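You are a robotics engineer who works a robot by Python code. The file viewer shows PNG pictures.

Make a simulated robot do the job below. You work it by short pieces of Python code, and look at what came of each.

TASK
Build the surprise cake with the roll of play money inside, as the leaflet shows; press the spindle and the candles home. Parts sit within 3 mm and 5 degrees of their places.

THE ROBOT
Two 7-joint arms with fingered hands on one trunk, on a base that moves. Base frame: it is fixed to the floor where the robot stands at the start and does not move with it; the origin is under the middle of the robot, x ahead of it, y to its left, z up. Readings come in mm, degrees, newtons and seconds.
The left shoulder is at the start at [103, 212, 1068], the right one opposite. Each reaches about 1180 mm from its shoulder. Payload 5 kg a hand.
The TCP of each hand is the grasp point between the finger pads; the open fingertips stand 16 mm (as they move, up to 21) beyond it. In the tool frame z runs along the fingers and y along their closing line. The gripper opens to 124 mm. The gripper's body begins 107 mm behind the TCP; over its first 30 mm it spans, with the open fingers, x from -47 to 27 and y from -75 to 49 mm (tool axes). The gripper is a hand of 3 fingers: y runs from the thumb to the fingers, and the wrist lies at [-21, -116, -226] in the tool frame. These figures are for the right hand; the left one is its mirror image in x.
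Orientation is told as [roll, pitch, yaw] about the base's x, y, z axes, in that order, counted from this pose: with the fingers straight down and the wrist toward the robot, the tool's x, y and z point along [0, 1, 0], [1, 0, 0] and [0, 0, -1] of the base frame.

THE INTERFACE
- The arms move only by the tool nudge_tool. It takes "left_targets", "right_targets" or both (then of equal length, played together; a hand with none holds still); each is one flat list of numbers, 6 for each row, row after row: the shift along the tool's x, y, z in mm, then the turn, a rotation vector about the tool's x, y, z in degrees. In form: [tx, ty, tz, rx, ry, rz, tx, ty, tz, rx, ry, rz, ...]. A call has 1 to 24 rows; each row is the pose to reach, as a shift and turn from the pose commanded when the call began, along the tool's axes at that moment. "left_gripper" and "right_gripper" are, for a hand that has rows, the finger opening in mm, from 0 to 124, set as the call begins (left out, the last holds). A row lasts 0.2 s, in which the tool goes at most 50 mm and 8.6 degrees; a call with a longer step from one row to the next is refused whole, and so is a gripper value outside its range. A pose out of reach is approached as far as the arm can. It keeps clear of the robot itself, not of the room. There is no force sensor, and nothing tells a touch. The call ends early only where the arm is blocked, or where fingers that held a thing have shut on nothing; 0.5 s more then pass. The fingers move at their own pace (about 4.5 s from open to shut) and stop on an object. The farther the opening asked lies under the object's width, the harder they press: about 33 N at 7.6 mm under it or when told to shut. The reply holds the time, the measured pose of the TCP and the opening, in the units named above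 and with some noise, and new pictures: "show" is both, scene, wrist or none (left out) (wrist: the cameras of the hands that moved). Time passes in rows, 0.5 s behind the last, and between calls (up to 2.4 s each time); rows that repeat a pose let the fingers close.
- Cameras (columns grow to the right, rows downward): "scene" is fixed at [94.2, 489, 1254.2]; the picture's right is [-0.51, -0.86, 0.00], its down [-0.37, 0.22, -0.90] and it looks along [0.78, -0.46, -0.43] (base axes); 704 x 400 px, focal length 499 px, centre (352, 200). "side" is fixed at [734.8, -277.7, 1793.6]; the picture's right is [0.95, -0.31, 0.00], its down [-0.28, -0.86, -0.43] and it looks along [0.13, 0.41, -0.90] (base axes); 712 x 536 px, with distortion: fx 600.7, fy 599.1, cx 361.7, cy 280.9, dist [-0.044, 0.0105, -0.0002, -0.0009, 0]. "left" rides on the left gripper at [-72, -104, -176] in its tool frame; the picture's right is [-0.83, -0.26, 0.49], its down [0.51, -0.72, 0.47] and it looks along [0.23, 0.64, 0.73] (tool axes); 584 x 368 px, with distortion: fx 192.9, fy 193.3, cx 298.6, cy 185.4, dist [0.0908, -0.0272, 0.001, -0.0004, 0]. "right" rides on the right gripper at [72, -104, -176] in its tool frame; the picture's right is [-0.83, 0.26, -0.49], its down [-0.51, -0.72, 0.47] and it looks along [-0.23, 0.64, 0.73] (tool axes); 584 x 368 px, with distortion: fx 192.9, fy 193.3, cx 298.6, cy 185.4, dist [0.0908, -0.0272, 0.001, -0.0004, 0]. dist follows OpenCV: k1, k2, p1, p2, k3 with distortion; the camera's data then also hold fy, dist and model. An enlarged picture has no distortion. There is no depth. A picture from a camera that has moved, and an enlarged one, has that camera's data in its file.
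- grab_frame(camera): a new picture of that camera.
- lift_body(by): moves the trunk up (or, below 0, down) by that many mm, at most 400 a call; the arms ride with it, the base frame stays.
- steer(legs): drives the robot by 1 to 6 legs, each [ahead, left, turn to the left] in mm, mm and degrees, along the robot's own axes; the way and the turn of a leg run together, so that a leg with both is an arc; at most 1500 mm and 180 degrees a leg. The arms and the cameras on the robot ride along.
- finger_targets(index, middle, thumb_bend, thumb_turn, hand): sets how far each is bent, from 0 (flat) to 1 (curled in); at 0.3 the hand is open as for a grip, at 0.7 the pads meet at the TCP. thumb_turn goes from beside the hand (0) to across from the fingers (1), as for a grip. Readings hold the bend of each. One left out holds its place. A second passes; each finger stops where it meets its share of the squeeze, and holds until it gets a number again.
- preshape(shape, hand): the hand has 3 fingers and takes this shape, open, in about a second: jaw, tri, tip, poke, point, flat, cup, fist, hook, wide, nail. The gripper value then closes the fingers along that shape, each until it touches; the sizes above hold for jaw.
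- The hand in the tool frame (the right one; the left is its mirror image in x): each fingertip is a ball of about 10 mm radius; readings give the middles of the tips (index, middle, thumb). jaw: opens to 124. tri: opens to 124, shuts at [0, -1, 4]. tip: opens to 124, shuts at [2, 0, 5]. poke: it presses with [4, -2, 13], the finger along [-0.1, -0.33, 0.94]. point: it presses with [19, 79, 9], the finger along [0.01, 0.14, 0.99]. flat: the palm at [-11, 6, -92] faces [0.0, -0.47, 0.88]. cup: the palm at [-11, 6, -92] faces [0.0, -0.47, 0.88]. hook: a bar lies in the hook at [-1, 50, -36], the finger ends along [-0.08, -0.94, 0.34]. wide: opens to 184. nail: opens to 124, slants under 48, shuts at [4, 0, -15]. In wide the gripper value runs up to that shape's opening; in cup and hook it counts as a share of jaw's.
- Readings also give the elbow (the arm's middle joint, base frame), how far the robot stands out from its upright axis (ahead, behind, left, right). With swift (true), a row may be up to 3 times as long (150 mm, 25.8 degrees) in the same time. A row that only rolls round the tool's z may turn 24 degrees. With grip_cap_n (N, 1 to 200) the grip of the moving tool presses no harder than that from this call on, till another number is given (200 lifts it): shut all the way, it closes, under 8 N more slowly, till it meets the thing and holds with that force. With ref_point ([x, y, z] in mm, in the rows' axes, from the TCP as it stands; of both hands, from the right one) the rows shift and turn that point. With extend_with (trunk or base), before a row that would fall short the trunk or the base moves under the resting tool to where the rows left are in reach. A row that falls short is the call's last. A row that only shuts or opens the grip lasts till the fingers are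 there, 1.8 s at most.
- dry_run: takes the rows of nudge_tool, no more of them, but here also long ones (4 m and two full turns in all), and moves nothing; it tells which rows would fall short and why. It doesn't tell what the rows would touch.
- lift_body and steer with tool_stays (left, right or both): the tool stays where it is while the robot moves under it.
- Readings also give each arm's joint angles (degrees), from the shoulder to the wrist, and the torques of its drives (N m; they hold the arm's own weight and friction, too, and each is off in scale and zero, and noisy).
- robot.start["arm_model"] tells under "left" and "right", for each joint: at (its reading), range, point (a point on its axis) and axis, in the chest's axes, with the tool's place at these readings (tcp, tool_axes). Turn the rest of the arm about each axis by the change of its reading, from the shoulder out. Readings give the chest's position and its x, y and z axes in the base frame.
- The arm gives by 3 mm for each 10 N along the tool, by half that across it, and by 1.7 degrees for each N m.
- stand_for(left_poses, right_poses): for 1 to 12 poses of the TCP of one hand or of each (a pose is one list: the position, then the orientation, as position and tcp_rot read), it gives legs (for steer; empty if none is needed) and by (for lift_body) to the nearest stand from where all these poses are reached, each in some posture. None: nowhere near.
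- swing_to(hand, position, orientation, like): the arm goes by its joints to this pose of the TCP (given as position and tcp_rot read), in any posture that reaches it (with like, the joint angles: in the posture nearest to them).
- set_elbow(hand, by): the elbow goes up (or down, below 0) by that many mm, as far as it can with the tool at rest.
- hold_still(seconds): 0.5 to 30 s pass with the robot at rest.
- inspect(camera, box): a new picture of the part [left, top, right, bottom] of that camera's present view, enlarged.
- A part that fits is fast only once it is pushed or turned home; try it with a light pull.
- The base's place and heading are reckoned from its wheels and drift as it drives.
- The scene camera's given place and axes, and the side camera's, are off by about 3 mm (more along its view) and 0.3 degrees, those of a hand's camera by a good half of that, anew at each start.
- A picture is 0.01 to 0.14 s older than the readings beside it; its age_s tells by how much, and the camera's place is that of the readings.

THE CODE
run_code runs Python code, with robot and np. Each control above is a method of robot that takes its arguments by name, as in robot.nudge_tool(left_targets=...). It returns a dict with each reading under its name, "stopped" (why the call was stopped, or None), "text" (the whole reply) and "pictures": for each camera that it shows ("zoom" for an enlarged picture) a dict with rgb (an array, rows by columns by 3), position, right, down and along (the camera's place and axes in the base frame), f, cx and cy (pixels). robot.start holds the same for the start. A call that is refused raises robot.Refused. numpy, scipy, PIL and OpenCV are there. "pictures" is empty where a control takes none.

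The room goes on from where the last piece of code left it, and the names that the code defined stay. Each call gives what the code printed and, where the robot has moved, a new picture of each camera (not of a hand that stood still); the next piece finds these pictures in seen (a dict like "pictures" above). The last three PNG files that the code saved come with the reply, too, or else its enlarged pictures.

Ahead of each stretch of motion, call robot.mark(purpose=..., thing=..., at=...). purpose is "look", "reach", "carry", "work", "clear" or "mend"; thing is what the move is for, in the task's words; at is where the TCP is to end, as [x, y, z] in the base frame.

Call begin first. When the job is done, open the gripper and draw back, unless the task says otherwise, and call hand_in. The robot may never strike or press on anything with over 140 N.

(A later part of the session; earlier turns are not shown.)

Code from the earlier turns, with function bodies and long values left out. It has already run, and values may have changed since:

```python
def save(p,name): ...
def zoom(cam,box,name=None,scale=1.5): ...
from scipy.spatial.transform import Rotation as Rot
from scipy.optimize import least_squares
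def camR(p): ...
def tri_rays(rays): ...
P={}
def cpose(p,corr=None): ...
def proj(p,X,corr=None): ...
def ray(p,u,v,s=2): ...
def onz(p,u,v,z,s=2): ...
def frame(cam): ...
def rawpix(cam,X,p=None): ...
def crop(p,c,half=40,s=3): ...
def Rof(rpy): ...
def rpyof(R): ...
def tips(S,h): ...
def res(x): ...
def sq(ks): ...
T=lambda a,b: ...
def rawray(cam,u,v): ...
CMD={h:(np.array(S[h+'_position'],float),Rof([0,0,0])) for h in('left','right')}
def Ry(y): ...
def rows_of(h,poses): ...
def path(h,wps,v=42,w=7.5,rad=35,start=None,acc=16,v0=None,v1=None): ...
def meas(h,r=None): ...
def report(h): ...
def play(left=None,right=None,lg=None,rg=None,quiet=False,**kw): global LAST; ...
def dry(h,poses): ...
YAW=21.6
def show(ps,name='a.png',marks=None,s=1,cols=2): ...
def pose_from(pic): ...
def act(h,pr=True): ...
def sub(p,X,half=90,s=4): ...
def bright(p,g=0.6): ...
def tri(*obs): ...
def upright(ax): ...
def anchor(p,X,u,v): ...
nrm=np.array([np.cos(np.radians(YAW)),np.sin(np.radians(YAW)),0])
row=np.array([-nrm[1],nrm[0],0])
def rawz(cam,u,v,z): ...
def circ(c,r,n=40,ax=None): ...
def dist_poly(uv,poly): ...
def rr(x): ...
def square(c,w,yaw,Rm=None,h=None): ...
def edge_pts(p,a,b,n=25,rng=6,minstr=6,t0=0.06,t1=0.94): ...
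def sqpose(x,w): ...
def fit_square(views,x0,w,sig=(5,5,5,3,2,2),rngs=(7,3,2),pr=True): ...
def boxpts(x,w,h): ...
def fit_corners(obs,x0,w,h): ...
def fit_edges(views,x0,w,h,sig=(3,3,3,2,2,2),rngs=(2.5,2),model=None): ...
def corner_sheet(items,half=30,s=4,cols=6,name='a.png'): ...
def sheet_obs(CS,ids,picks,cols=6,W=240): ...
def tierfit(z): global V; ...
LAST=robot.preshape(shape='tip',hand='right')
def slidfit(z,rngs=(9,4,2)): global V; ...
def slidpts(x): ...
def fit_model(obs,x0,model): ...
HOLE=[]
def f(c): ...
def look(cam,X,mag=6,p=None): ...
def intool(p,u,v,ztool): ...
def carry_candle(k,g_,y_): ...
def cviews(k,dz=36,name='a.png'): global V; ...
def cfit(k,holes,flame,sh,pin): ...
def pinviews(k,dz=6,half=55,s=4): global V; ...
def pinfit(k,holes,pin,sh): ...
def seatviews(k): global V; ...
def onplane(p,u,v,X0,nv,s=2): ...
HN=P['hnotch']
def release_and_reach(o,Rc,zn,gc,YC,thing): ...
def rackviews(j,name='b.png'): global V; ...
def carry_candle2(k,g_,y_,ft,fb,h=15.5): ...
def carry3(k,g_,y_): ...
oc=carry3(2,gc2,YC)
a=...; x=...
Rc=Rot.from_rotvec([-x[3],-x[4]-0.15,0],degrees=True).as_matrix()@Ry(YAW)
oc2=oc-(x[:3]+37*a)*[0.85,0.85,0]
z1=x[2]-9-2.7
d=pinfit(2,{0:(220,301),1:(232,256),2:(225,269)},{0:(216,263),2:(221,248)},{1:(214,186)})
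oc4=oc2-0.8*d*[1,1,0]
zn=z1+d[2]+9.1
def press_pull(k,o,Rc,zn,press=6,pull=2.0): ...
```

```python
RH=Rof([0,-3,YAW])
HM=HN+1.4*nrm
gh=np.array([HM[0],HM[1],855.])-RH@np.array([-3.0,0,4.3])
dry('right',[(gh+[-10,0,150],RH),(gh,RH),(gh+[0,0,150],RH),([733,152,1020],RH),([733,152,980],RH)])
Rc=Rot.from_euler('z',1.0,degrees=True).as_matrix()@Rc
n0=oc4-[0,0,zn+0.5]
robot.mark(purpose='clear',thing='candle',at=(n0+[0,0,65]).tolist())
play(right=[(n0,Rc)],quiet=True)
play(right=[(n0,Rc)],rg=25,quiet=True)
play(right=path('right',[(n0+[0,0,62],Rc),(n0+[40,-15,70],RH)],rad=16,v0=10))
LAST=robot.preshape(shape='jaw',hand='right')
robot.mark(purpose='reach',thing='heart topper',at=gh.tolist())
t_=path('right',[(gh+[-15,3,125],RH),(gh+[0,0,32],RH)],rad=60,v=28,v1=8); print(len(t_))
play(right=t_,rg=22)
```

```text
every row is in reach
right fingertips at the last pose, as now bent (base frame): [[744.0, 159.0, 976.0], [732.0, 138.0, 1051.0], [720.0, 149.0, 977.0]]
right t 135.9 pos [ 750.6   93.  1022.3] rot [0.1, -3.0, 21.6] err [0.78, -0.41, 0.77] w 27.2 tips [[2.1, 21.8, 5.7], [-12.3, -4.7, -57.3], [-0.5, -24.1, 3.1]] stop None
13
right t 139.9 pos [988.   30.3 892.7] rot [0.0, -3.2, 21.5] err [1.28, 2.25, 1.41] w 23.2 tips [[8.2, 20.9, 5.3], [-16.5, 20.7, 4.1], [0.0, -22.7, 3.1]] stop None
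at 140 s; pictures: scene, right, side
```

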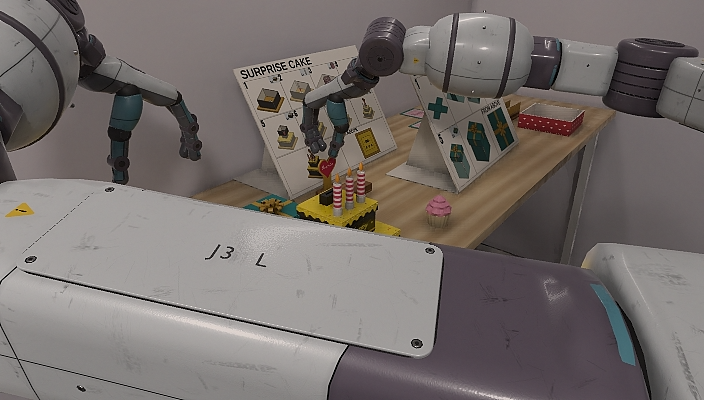

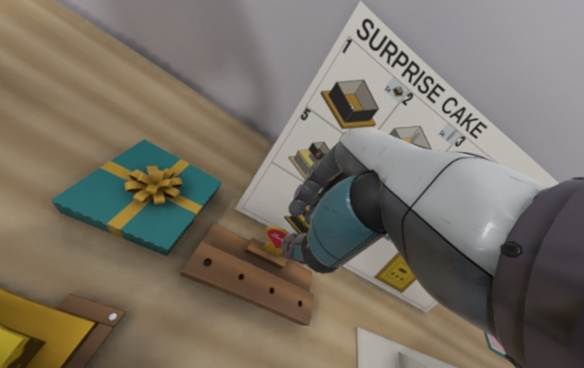

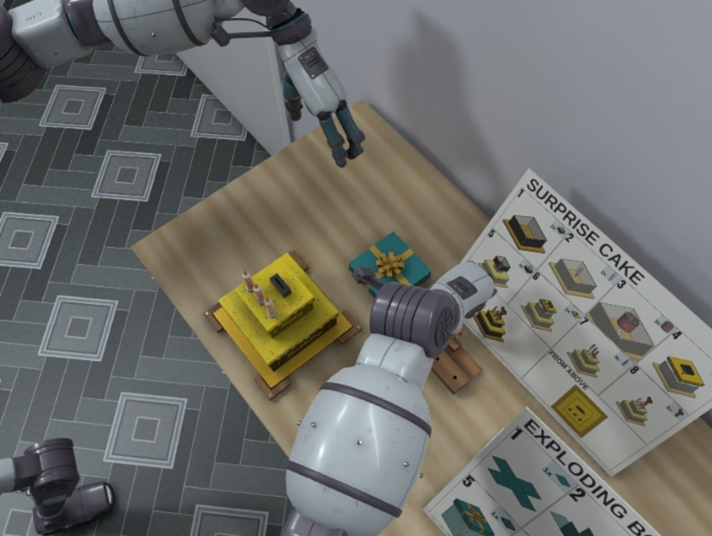

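```python
act('right')
X=HM+[0,0,10]
V=[bright(sub(look('scene',X,5),X,115,2)),bright(sub(look('right',X,2.5),X,115,2)),bright(sub(look('left',X,5),X,115,2))]
show(V,marks=list(tips(LAST,'right'))+[HN],cols=3,name='b.png')
def slotpts(x):
    Rm=Rot.from_rotvec([x[4],x[5],0],degrees=True).as_matrix()@Rot.from_euler('z',x[3],degrees=True).as_matrix()
    L=[[-23.85,29.05,68.7],[-23.85,0,68.7],[-23.85,-29.05,68.7]]+[[13.9+a*2,b*12.5,16] for a,b in((-1,1),(1,1),(1,-1),(-1,-1))]+[[13.9+a*8,b*19,16] for a,b in((-1,1),(1,1),(1,-1),(-1,-1))]
    return x[:3]+np.array(L)@Rm.T
x=np.r_[721,146.3,905.8,21,0,-0.1]; C=slotpts(x); SL=C[3:7].mean(0)
VS=[bright(sub(look('side',SL,6),SL,85,4),0.55),bright(sub(look('scene',SL,6),SL,85,4),0.55),bright(sub(look('left',SL,4),SL,85,4),0.55)]
show(VS,marks=list(C[3:]))
```

```text
act right [988.3  30.1 891.6] [0.11, -3.19, 21.58] err [1.58, 2.0, 0.32]
at 140 s; pictures: b.png, a.png
```

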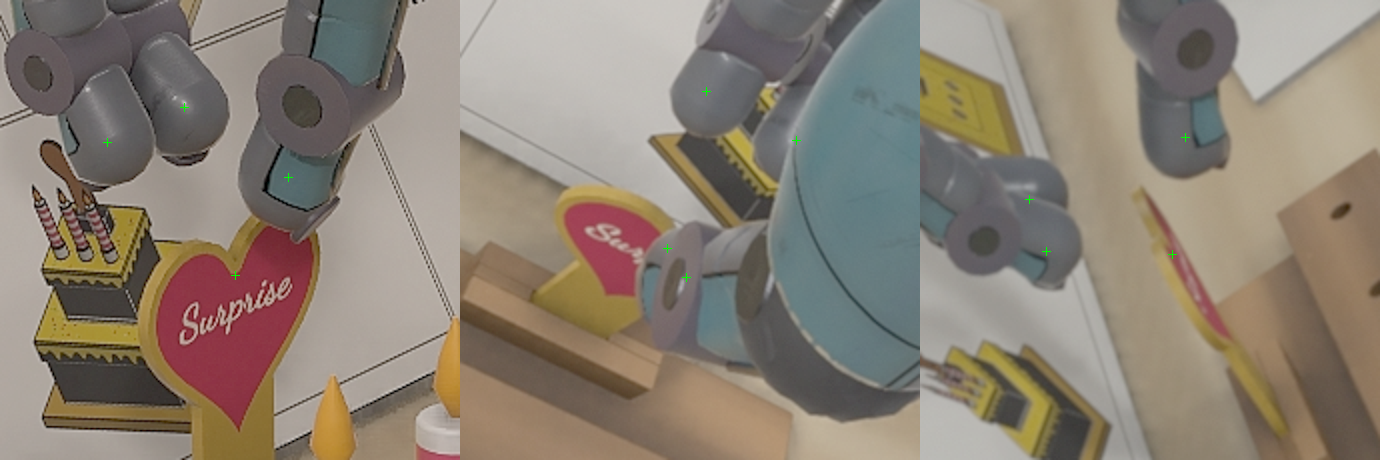

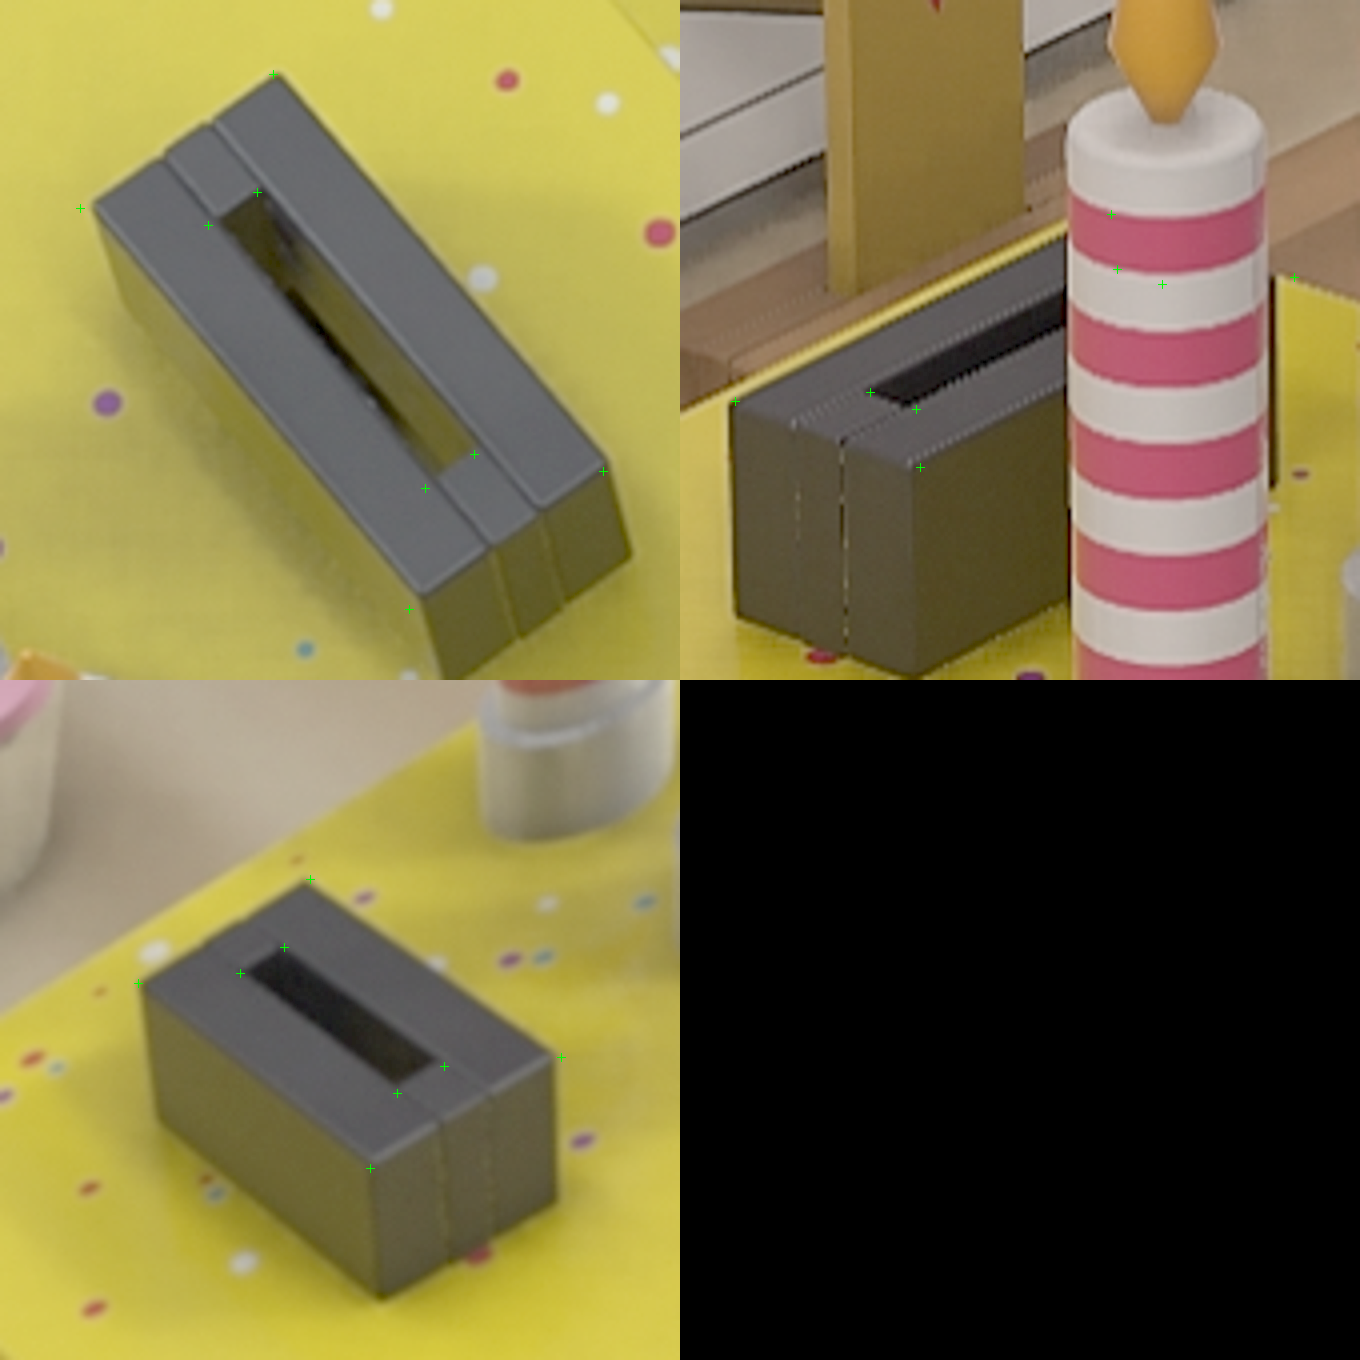

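```python
for a_,b_ in[((91,203),(231,463)),((279,71),(50,402)),((218,219),(228,406)),((261,191),(187,390))]: print(tri((VS[0],*a_),(VS[1],*b_)))
SI=np.array([onz(VS[0],*uv,921.8,1) for uv in[(218,219),(261,191),(478,448),(437,478)]]); SO=np.array([onz(VS[0],*uv,921.8,1) for uv in[(91,203),(279,71),(610,461),(421,598)]])
print(sq(SI),sq(SO))
gh2=gh+[-1.2,-1.5,0]
play(right=path('right',[(gh2,RH)],acc=10),rg=16); act('right')
X=HM+[0,0,-5]
V=[bright(sub(look('scene',X,5),X,115,2)),bright(sub(look('right',X,2.5),X,115,2)),bright(sub(look('left',X,5),X,115,2))]
show(V,marks=list(tips(LAST,'right'))+[HN],cols=3,name='b.png')
```

```text
(array([720.5, 166.4, 921.9]), array([0., 0.]))
(array([735. , 172.1, 921.7]), array([0., 0.]))
(array([728.3, 162.5, 921.9]), array([0., 0.]))
(array([731.6, 163.7, 921.9]), array([0.1, 0.1]))
(array([734.5, 151.6, 921.8]), array([ 3.5, 24.7,  3.4, 24.9]), array([19.1, 21.5, 22.1, 21.6])) (array([734.6, 151.7, 921.8]), array([15.6, 37.6, 15.7, 37.7]), array([21.4, 21.5, 21.8, 21.4]))
right t 141.0 pos [984.8  24.1 857.4] rot [0.0, -3.2, 21.5] err [-0.72, -2.45, -1.89] w 15.8 tips [[8.3, 12.9, 2.2], [-15.4, 16.3, 4.0], [0.7, -10.5, 0.8]] stop None
 act right [985.9  26.3 859.2] [0.16, -3.36, 21.55] err [0.38, -0.24, -0.11]
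at 141 s; pictures: scene, right, side, b.png
```

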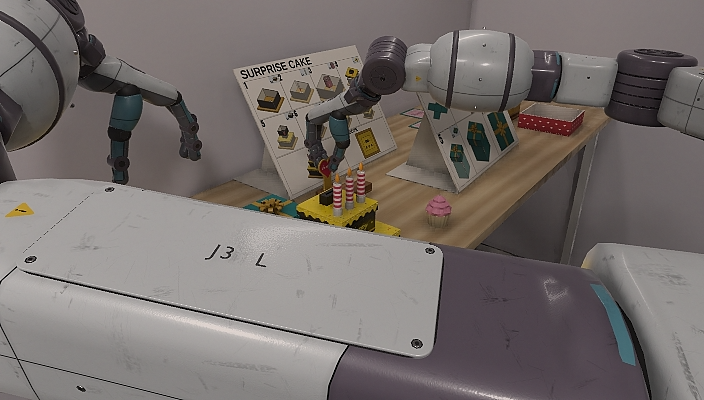

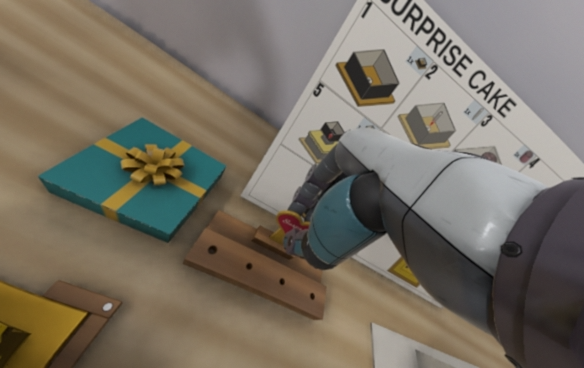

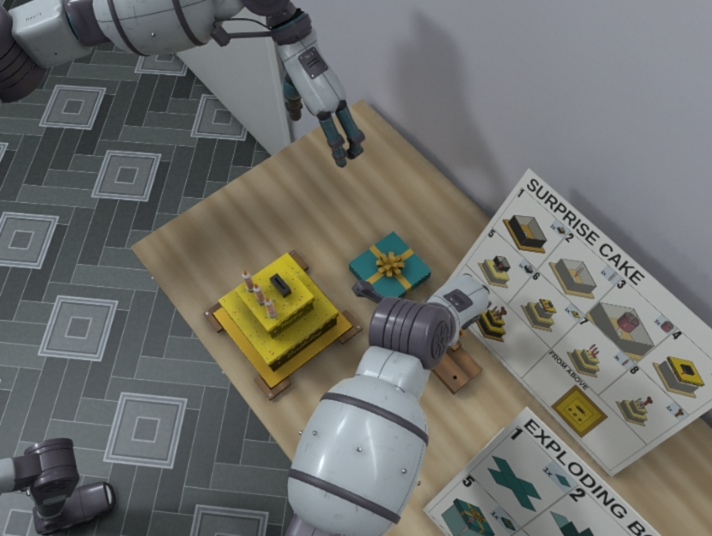

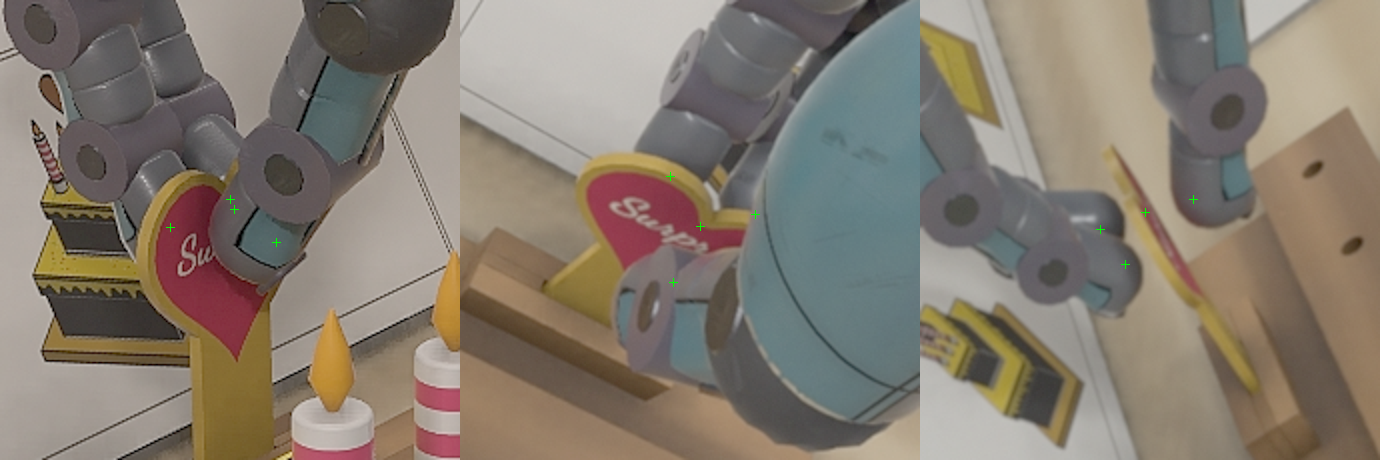

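```python
gh3=gh2+1.5*nrm+0.6*row
play(right=[(gh3,RH)]*5,rg=0,grip_cap_n=10)
```

```text
right t 142.7 pos [985.9  26.4 858.8] rot [0.0, -3.2, 21.5] err [-0.8, -1.26, -0.49] w 0.1 tips [[8.8, 8.4, 5.6], [-15.7, 10.1, 4.4], [-0.3, -10.8, 3.4]] stop None
at 143 s; pictures: scene, right, side
```

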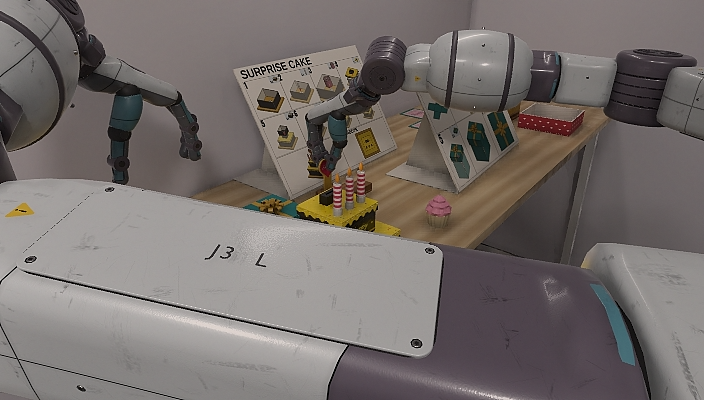

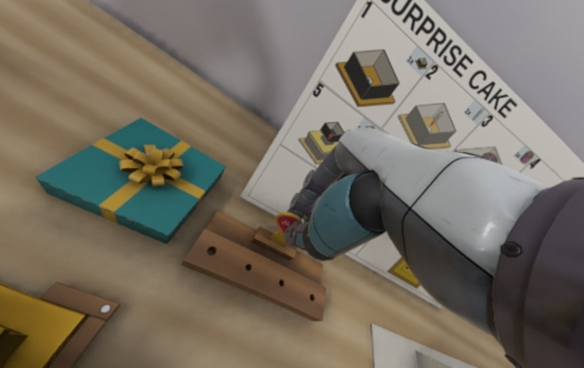

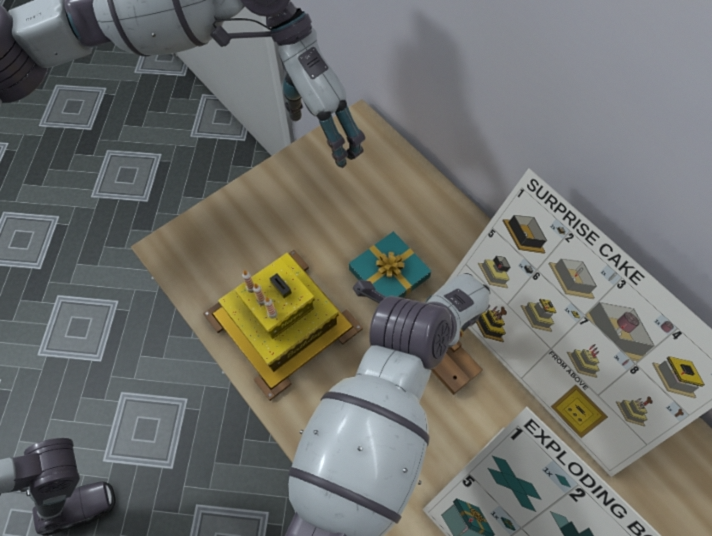

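```python
V=[bright(sub(look('scene',X,5),X,115,2)),bright(sub(look('right',X,2.5),X,115,2)),bright(sub(look('left',X,5),X,115,2))]
show(V,marks=list(tips(LAST,'right'))+[HN,P['htip']],cols=3,name='b.png')
```

```text
at 143 s; pictures: b.png
```

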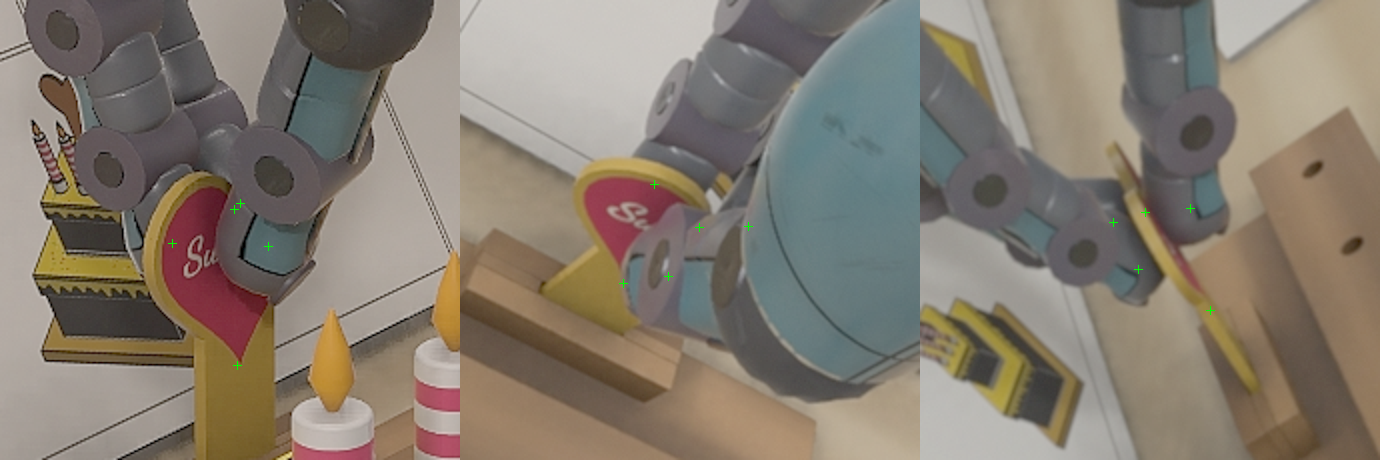

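```python
SLC=np.array([734.55,151.65,921.8])
oh=SLC+[0,0,84]+(gh3-HM)*[1,1,0]
robot.mark(purpose='carry',thing='heart topper',at=(oh-[0,0,25]).tolist())
t_=path('right',[(gh3+[0,0,70],RH),(gh3+[-25,10,190],RH),(oh+[0,0,38],RH),(oh,RH)],rad=[25,50,24],v=38,v0=5,v1=7); print(len(t_))
play(right=t_)
```

```text
18
right t 146.8 pos [ 733.5  153.6 1006. ] rot [0.0, -3.3, 21.5] err [0.29, -0.37, 0.2] w 0.1 tips [[8.8, 8.4, 5.6], [-16.3, 9.2, 4.7], [-0.3, -10.8, 3.4]] stop None
at 147 s; pictures: scene, right, side
```

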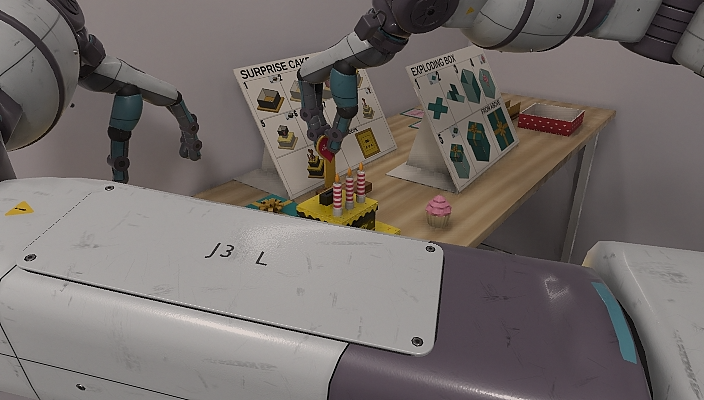

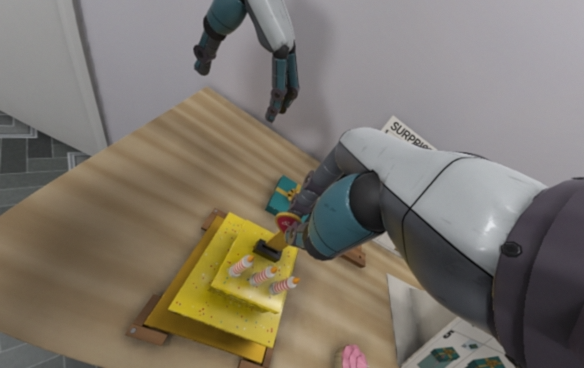

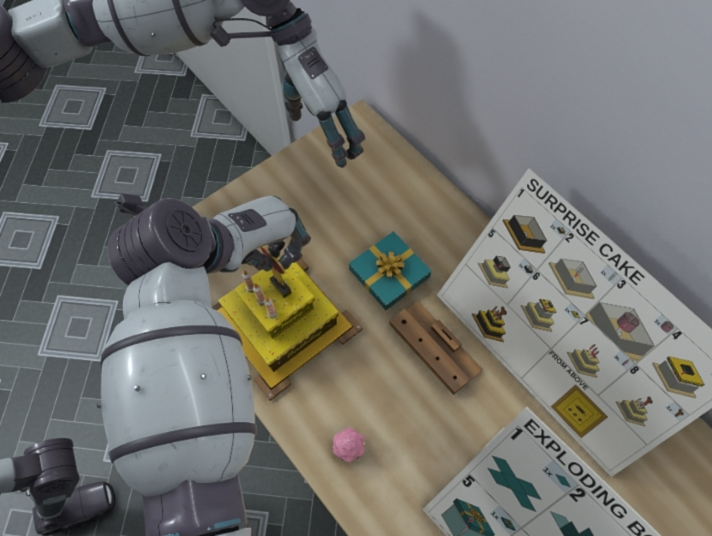

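```python
act('right')
def hviews(dz=15,half=110,s=3,name='a.png'):
    global V
    X=SLC+[0,0,dz]
    V=[bright(sub(look('side',X,6),X,half,s),0.7),bright(sub(look('scene',X,6),X,half,s),0.6),bright(sub(look('left',X,4),X,half,s),0.7),bright(sub(look('right',X,4),X,half,s),0.8)]
    show(V,name=name)
X=SLC+[0,0,50]
VB=[bright(sub(look('scene',X,4),X,150,2)),bright(sub(look('left',X,2.5),X,150,2))]; show(VB,name='b.png')
hviews()
```

```text
act right [ 735.6  155.2 1006.3] [0.19, -3.29, 21.43] err [2.43, 1.28, 0.52]
at 147 s; pictures: b.png, a.png
```

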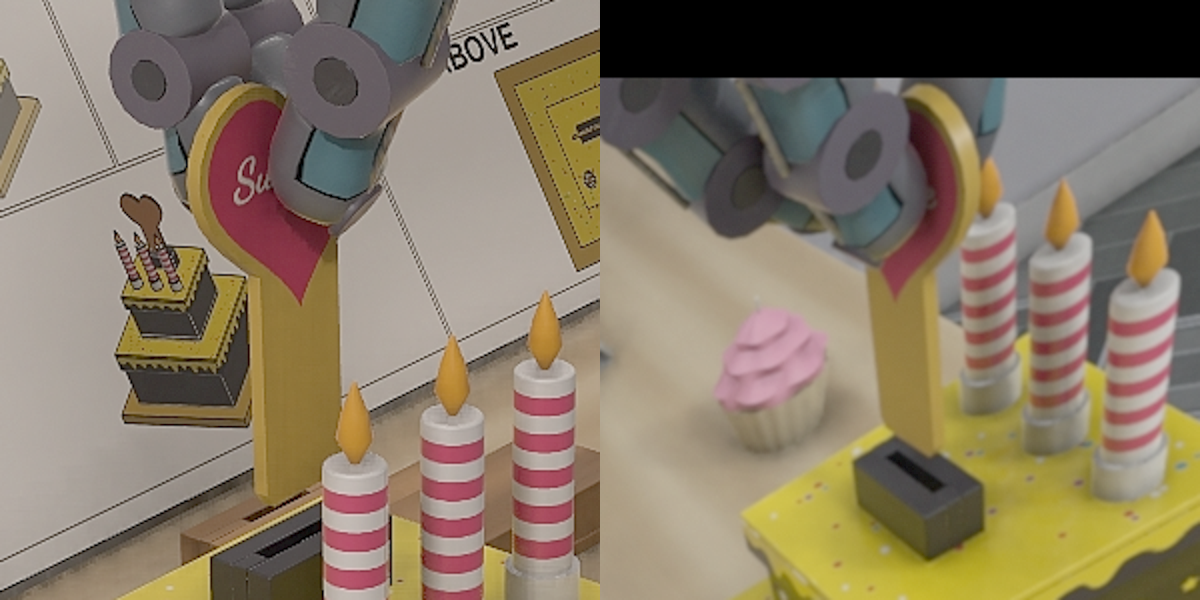

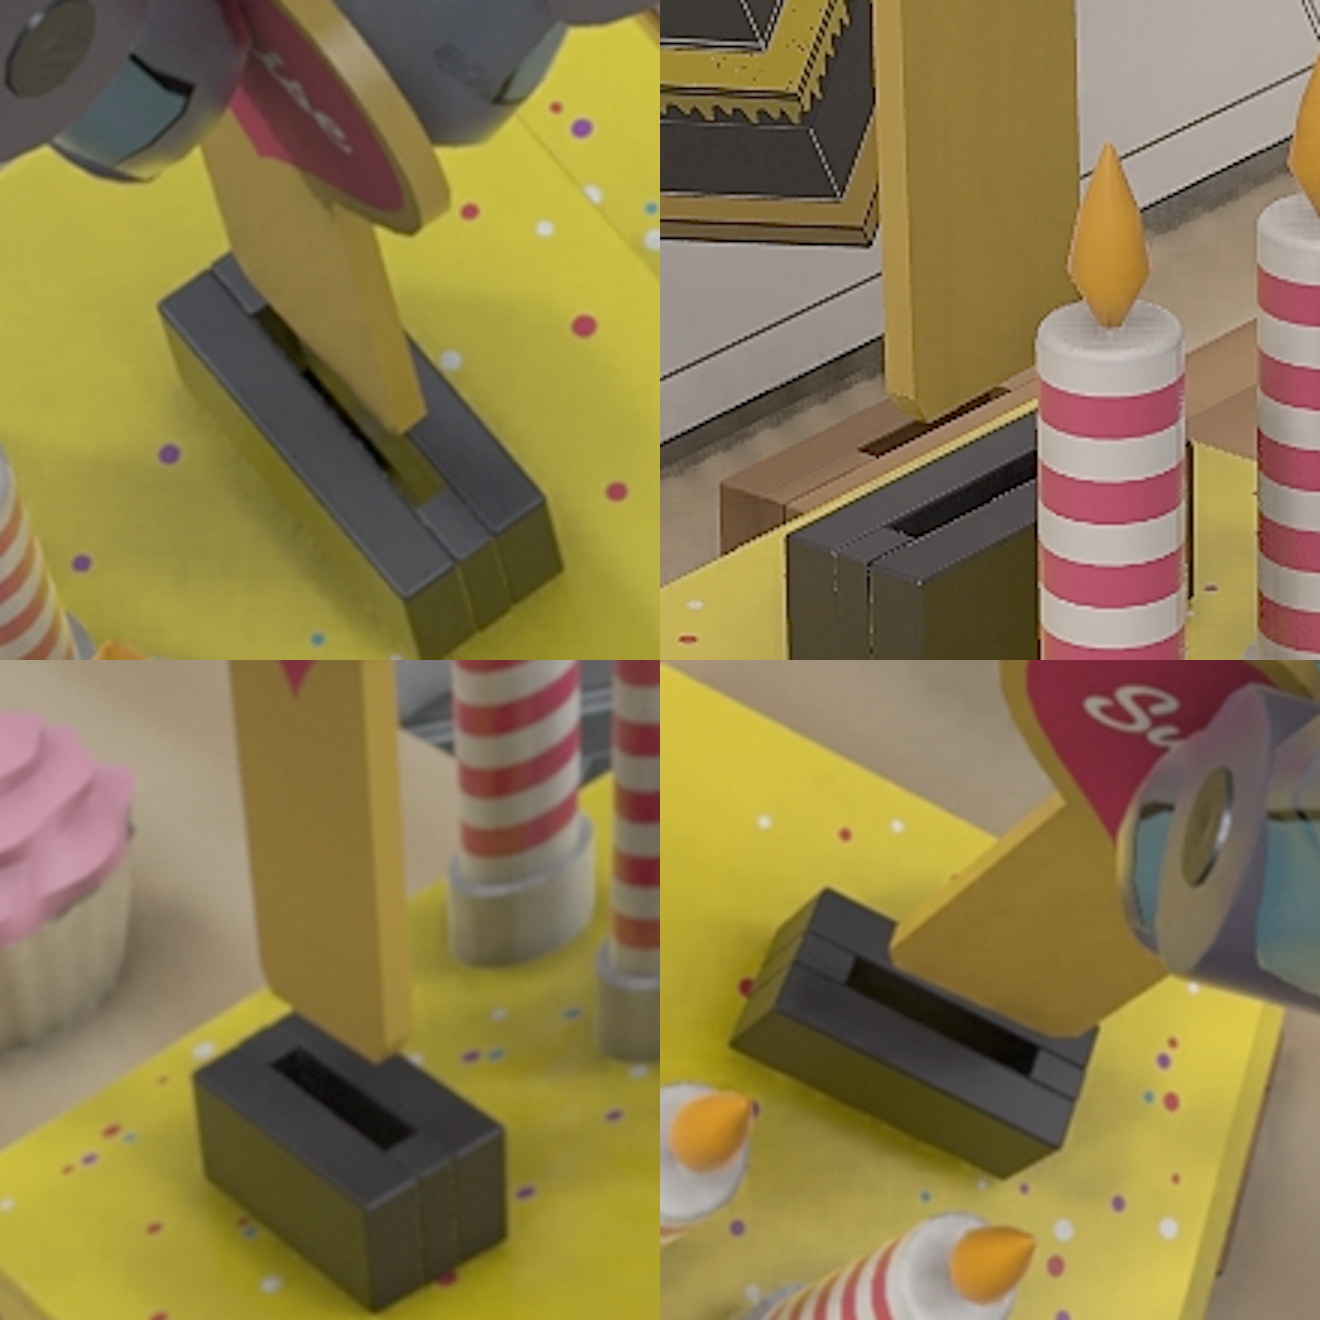

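```python
RS=Rot.from_euler('z',21.5,degrees=True).as_matrix()
def anchor_n(p,pairs):
    q=dict(p); d=np.mean([np.array(uv)-proj(p,X) for X,uv in pairs],0); q['cx']+=d[0]; q['cy']+=d[1]; print(p['cam'],'anchor',d,[np.round(np.array(uv)-proj(q,X),1).tolist() for X,uv in pairs]); return q
def hp(x,L): return SLC+(x[:3]+np.asarray(L,float)@Rot.from_rotvec(x[3:6],degrees=True).as_matrix().T)@RS.T
EDG={'bf':([-1.5,10,0],[-1.5,-10,0]),'bb':([1.5,10,0],[1.5,-10,0]),'lf':([-1.5,12,2],[-1.5,12,40]),'lb':([1.5,12,2],[1.5,12,40]),'rf':([-1.5,-12,2],[-1.5,-12,40]),'rb':([1.5,-12,2],[1.5,-12,40])}
def hfit(lines,x0=(0,0,9,0,0,0),sig=(9,9,9,9,9,9)):
    x0=np.array(x0,float)
    def f(x):
        r=list((x-x0)/np.array(sig))
        for p,k,pts in lines:
            ua,ub=proj(p,hp(x,EDG[k])); d=(ub-ua)/np.linalg.norm(ub-ua); r+=list((np.array(pts)-ua)@np.array([-d[1],d[0]]))
        return r
    s=least_squares(f,x0+0.01,loss='soft_l1',f_scale=1.5); print('heart n,row,z',np.round(s.x[:3],2).tolist(),'rot',np.round(s.x[3:],2).tolist(),s.fun[6:]); print('sd',np.round(1.5*np.sqrt(np.diag(np.linalg.inv(s.jac.T@s.jac))),2).tolist()); return s.x
W=[anchor_n(V[0],[(SO[0],(157,303)),(SO[2],(546,498)),(SO[3],(405,600))]),anchor_n(V[1],[(SO[1],(126,536)),(SO[0],(262,583))]),
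anchor_n(V[2],[(SO[0],(505,468)),(SO[1],(367,548)),(SO[2],(192,413))]),anchor_n(V[3],[(SI[0],(183,322)),(SI[1],(194,294)),(SI[2],(381,389)),(SI[3],(371,417))])]
HX=hfit([(W[0],'bf',[(268,302),(392,433)]),(W[0],'rf',[(333,206),(398,425)]),(W[0],'rb',[(372,226),(426,408)]),(W[0],'lf',[(201,150),(235,260)]),
(W[1],'lb',[(213,0),(226,390)]),(W[1],'lf',[(242,0),(255,398)]),(W[1],'rf',[(414,0),(421,200)]),(W[1],'bf',[(270,422),(375,366)]),
(W[2],'rb',[(229,0),(262,303)]),(W[2],'lb',[(359,0),(385,383)]),(W[2],'lf',[(392,0),(413,368)]),(W[2],'bb',[(274,328),(375,402)]),(W[3],'bf',[(234,305),(383,374)])])
```

```text
side anchor [-0.9  0.7] [[0.3, -0.4], [-0.7, 0.7], [0.3, -0.3]]
scene anchor [0.3 2.2] [[-0.4, 0.3], [0.4, -0.3]]
left anchor [ 3.1 -6.1] [[-1.1, 1.1], [0.5, -1.0], [0.6, -0.1]]
right anchor [  6.7 -13.9] [[-0.2, -1.0], [-1.3, -2.0], [1.3, 1.2], [0.1, 1.7]]
heart n,row,z [0.05, 0.51, 10.74] rot [-0.82, 0.4, 1.67] [ 1.8 -2.4 -0.8  2.2 -1.4  2.2 -0.7 -0.2 -0.1 -1.9  1.8  0.3 -2.2 -0.7 -0.8  0.6  0.2  0.9 -2.1 -1.3 -0.6 -0.2  5.7  0.1  2.7  3.5]
sd [0.07, 0.13, 0.12, 0.26, 0.15, 0.24]
at 147 s; pictures: none, as the robot has not moved
```

```python
def hcorrect(HX,dz,gain=1.0,rg=(1,1,1)):
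    p,R=CMD['right']; b=hp(HX,[0,0,0]); U=Rot.from_rotvec(RS@(-HX[3:]*np.array(rg)),degrees=True).as_matrix()
    return b+U@(p-b)-gain*RS@(HX[:3]*[1,1,0])-[0,0,dz],U@R
pz=hcorrect(HX,8.6,0.8,(0.7,1,1))
play(right=path('right',[pz],acc=6))
```

```text
right t 147.7 pos [733.3 152.8 995.9] rot [0.7, -3.2, 20.0] err [0.14, 0.05, -1.31] w 0.1 tips [[8.8, 8.4, 5.6], [-16.3, 9.2, 4.7], [-0.3, -10.8, 3.4]] stop None
at 148 s; pictures: scene, right, side
```

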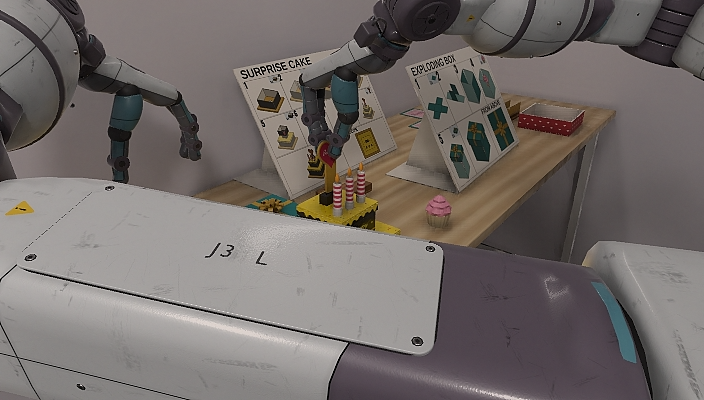

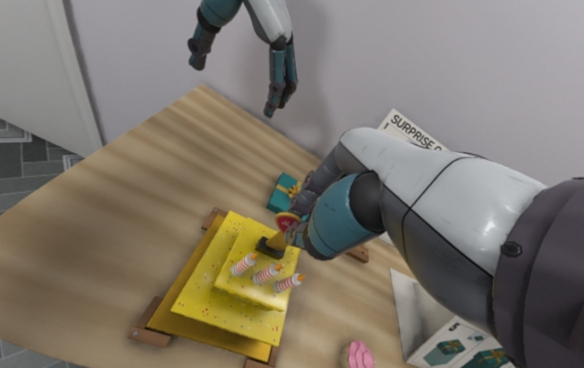

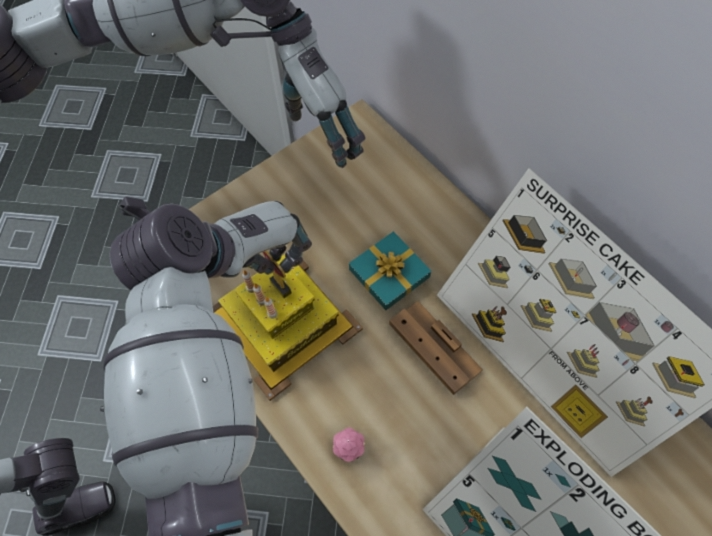

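```python
hviews()
```

```text
at 148 s; pictures: a.png
```

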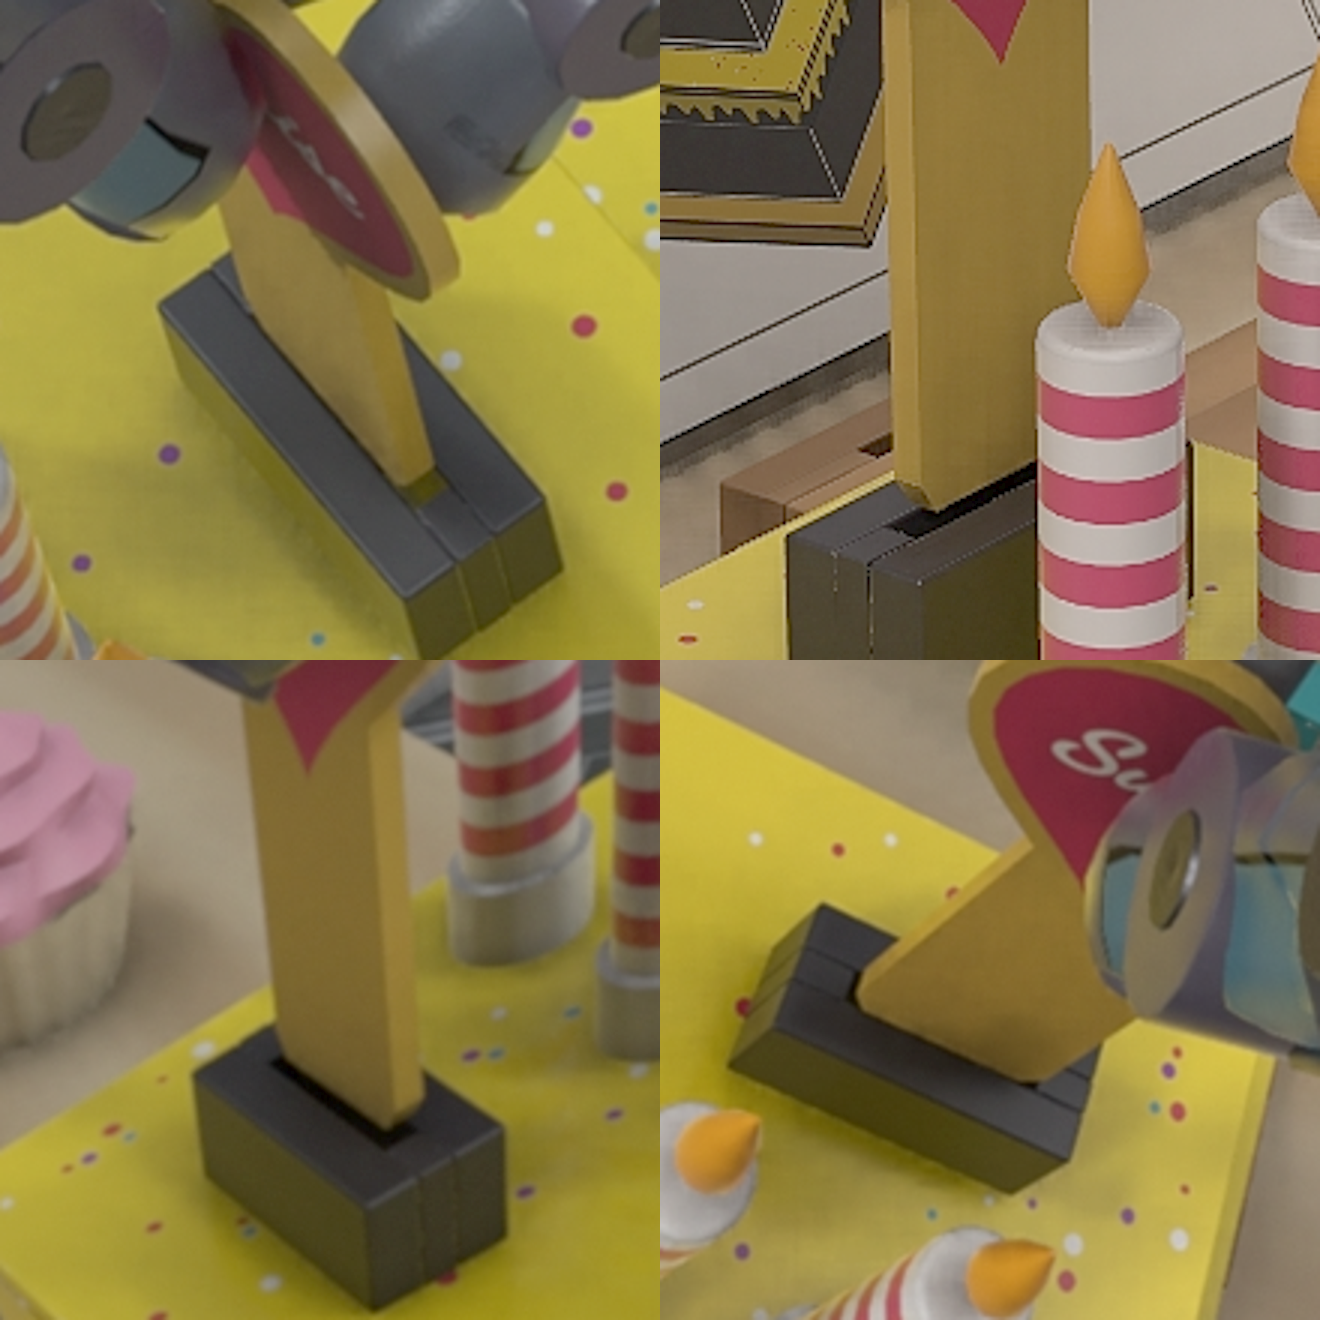

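```python
def hanch():
    return [anchor_n(V[0],[(SO[0],(157,303)),(SO[2],(546,498)),(SO[3],(405,600))]),anchor_n(V[1],[(SO[1],(126,536)),(SO[0],(262,583))]),anchor_n(V[2],[(SO[0],(505,468)),(SO[1],(367,548)),(SO[2],(192,413))])]
W=hanch()
HX=hfit([(W[0],'bf',[(266,337),(395,484)]),(W[0],'rf',[(347,270),(406,480)]),(W[0],'rb',[(384,290),(435,463)]),(W[0],'lf',[(219,205),(252,308)]),
(W[1],'lb',[(224,20),(235,478)]),(W[1],'lf',[(253,20),(265,486)]),(W[1],'rf',[(428,0),(434,200)]),(W[1],'bf',[(281,511),(375,460)]),
(W[2],'rb',[(243,50),(278,380)]),(W[2],'lb',[(369,60),(394,450)]),(W[2],'lf',[(400,50),(422,435)]),(W[2],'bb',[(288,400),(384,468)])],x0=(0,0,2,0,0,0))
def hauto(W,x0,rngs=(6,3)):
    x=np.array(x0,float)
    for rng in rngs:
        L=[]
        for i,ks in[(0,['bf','rb','lf']),(1,['lb','bf']),(2,['rb','lf','bb','lb'])]:
            for k in ks:
                a_,b_=hp(x,EDG[k]); pts=edge_pts(W[i],a_,b_,n=5,rng=rng,minstr=1.5,t0=0.08,t1=0.6 if (i==1 and k=='bf') else 0.8)
                if len(pts): L.append((W[i],k,pts))
        x=hfit(L,x0=x)
    return x
HX2=hauto(W,HX,(5,))
```

```text
side anchor [-0.9  0.7] [[0.3, -0.4], [-0.7, 0.7], [0.3, -0.3]]
scene anchor [0.3 2.2] [[-0.4, 0.3], [0.4, -0.3]]
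left anchor [ 3.1 -6.1] [[-1.1, 1.1], [0.5, -1.0], [0.6, -0.1]]
heart n,row,z [-0.48, 0.1, 1.92] rot [-0.38, -0.04, 1.06] [ 3.   3.1  2.9  0.3  0.2  1.4  4.2  4.7 -1.  -1.8  1.1  1.7 -0.5  2.5 -1.1 -1.5  2.8  4.6  0.2  1.5  0.8  3.1 -1.3 -1.8]
sd [0.09, 0.2, 0.16, 0.3, 0.15, 0.28]
heart n,row,z [-0.37, 0.42, 1.84] rot [-0.43, -0.01, 1.4] [ 0.6  1.4  2.4  3.1  3.1  0.4  0.7  1.1  2.1  2.6  2.  -2.   3.7  0.6 -0.5  1.3  0.4 -0.8 -2.5 -1.6 -1.3 -0.6 -0.   4.5  4.3  3.8  0.8  1.5 -0.2  0.5 -1.6
 -1.5 -1.3 -0.9 -0.5  0.3  0.5  0.7 -0.5 -0.8]
sd [0.06, 0.15, 0.09, 0.39, 0.2, 0.25]
at 148 s; pictures: none, as the robot has not moved
```

```python
HXc=np.array([-0.55,0.1,1.9,0,0,1.15])
pz=hcorrect(HXc,1.3,1.0)
play(right=[pz])
```

```text
right t 148.6 pos [734.9 153.2 995.3] rot [0.4, -3.6, 18.8] err [1.17, 0.33, -0.61] w 0.1 tips [[9.1, 7.8, 4.4], [-16.3, 9.2, 4.7], [-0.3, -10.8, 3.4]] stop None
at 149 s; pictures: scene, side
```

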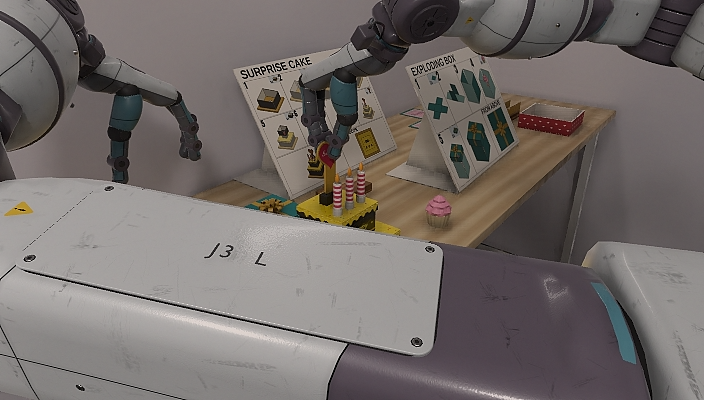

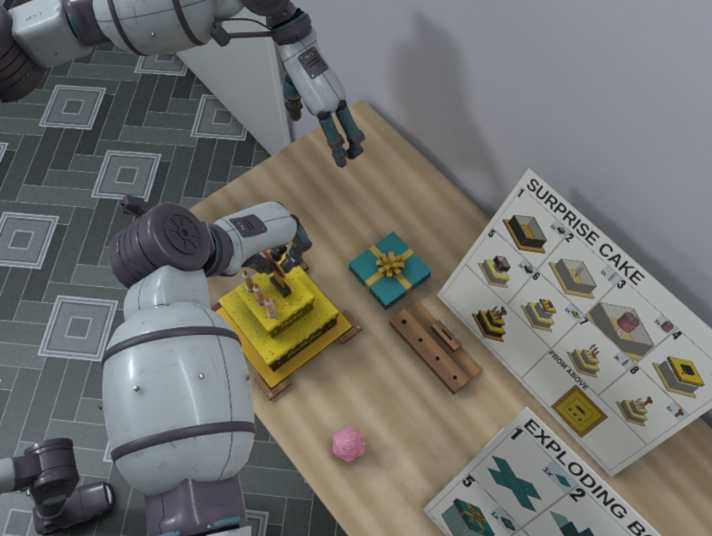

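```python
hviews()
W=hanch(); HX=hauto(W,[0,0.2,0.7,-0.4,0,0.2],(8,4))
```

```text
side anchor [-0.9  0.7] [[0.3, -0.4], [-0.7, 0.7], [0.3, -0.3]]
scene anchor [0.3 2.2] [[-0.4, 0.3], [0.4, -0.3]]
left anchor [ 3.1 -6.1] [[-1.1, 1.1], [0.5, -1.0], [0.6, -0.1]]
heart n,row,z [0.57, 0.29, 0.48] rot [-0.44, -0.0, -0.19] [ 0.2  1.   1.5  2.2  2.4  0.2 -0.   0.2  0.5 -0.3  0.3 -0.2  0.3 -4.3  0.  -0.9 -0.  -0.9 -0.8 -0.6 -0.2 -0.1 -0.9  0.2  0.5 -0.2 -0.2  0.2 -0.7 -0.7 -0.8
 -1.  -0.8]
sd [0.06, 0.16, 0.08, 0.43, 0.18, 0.21]
heart n,row,z [0.58, 0.36, 0.45] rot [-0.15, 0.17, -0.6] [ 1.1  1.5  1.4  2.1  2.   1.   0.6  0.2  0.1 -1.3 -0.7 -1.4 -1.5 -1.9  0.  -1.1  0.9 -0.4 -0.6 -0.6 -0.4 -0.6 -2.1 -1.   0.6  0.4  0.5  0.8  1.  -1.4 -0.3
 -0.1 -0.3 -0.4 -1.  -0.7 -2.3 -1.7 -0.5 -0.5]
sd [0.05, 0.19, 0.07, 0.45, 0.17, 0.19]
at 149 s; pictures: a.png
```

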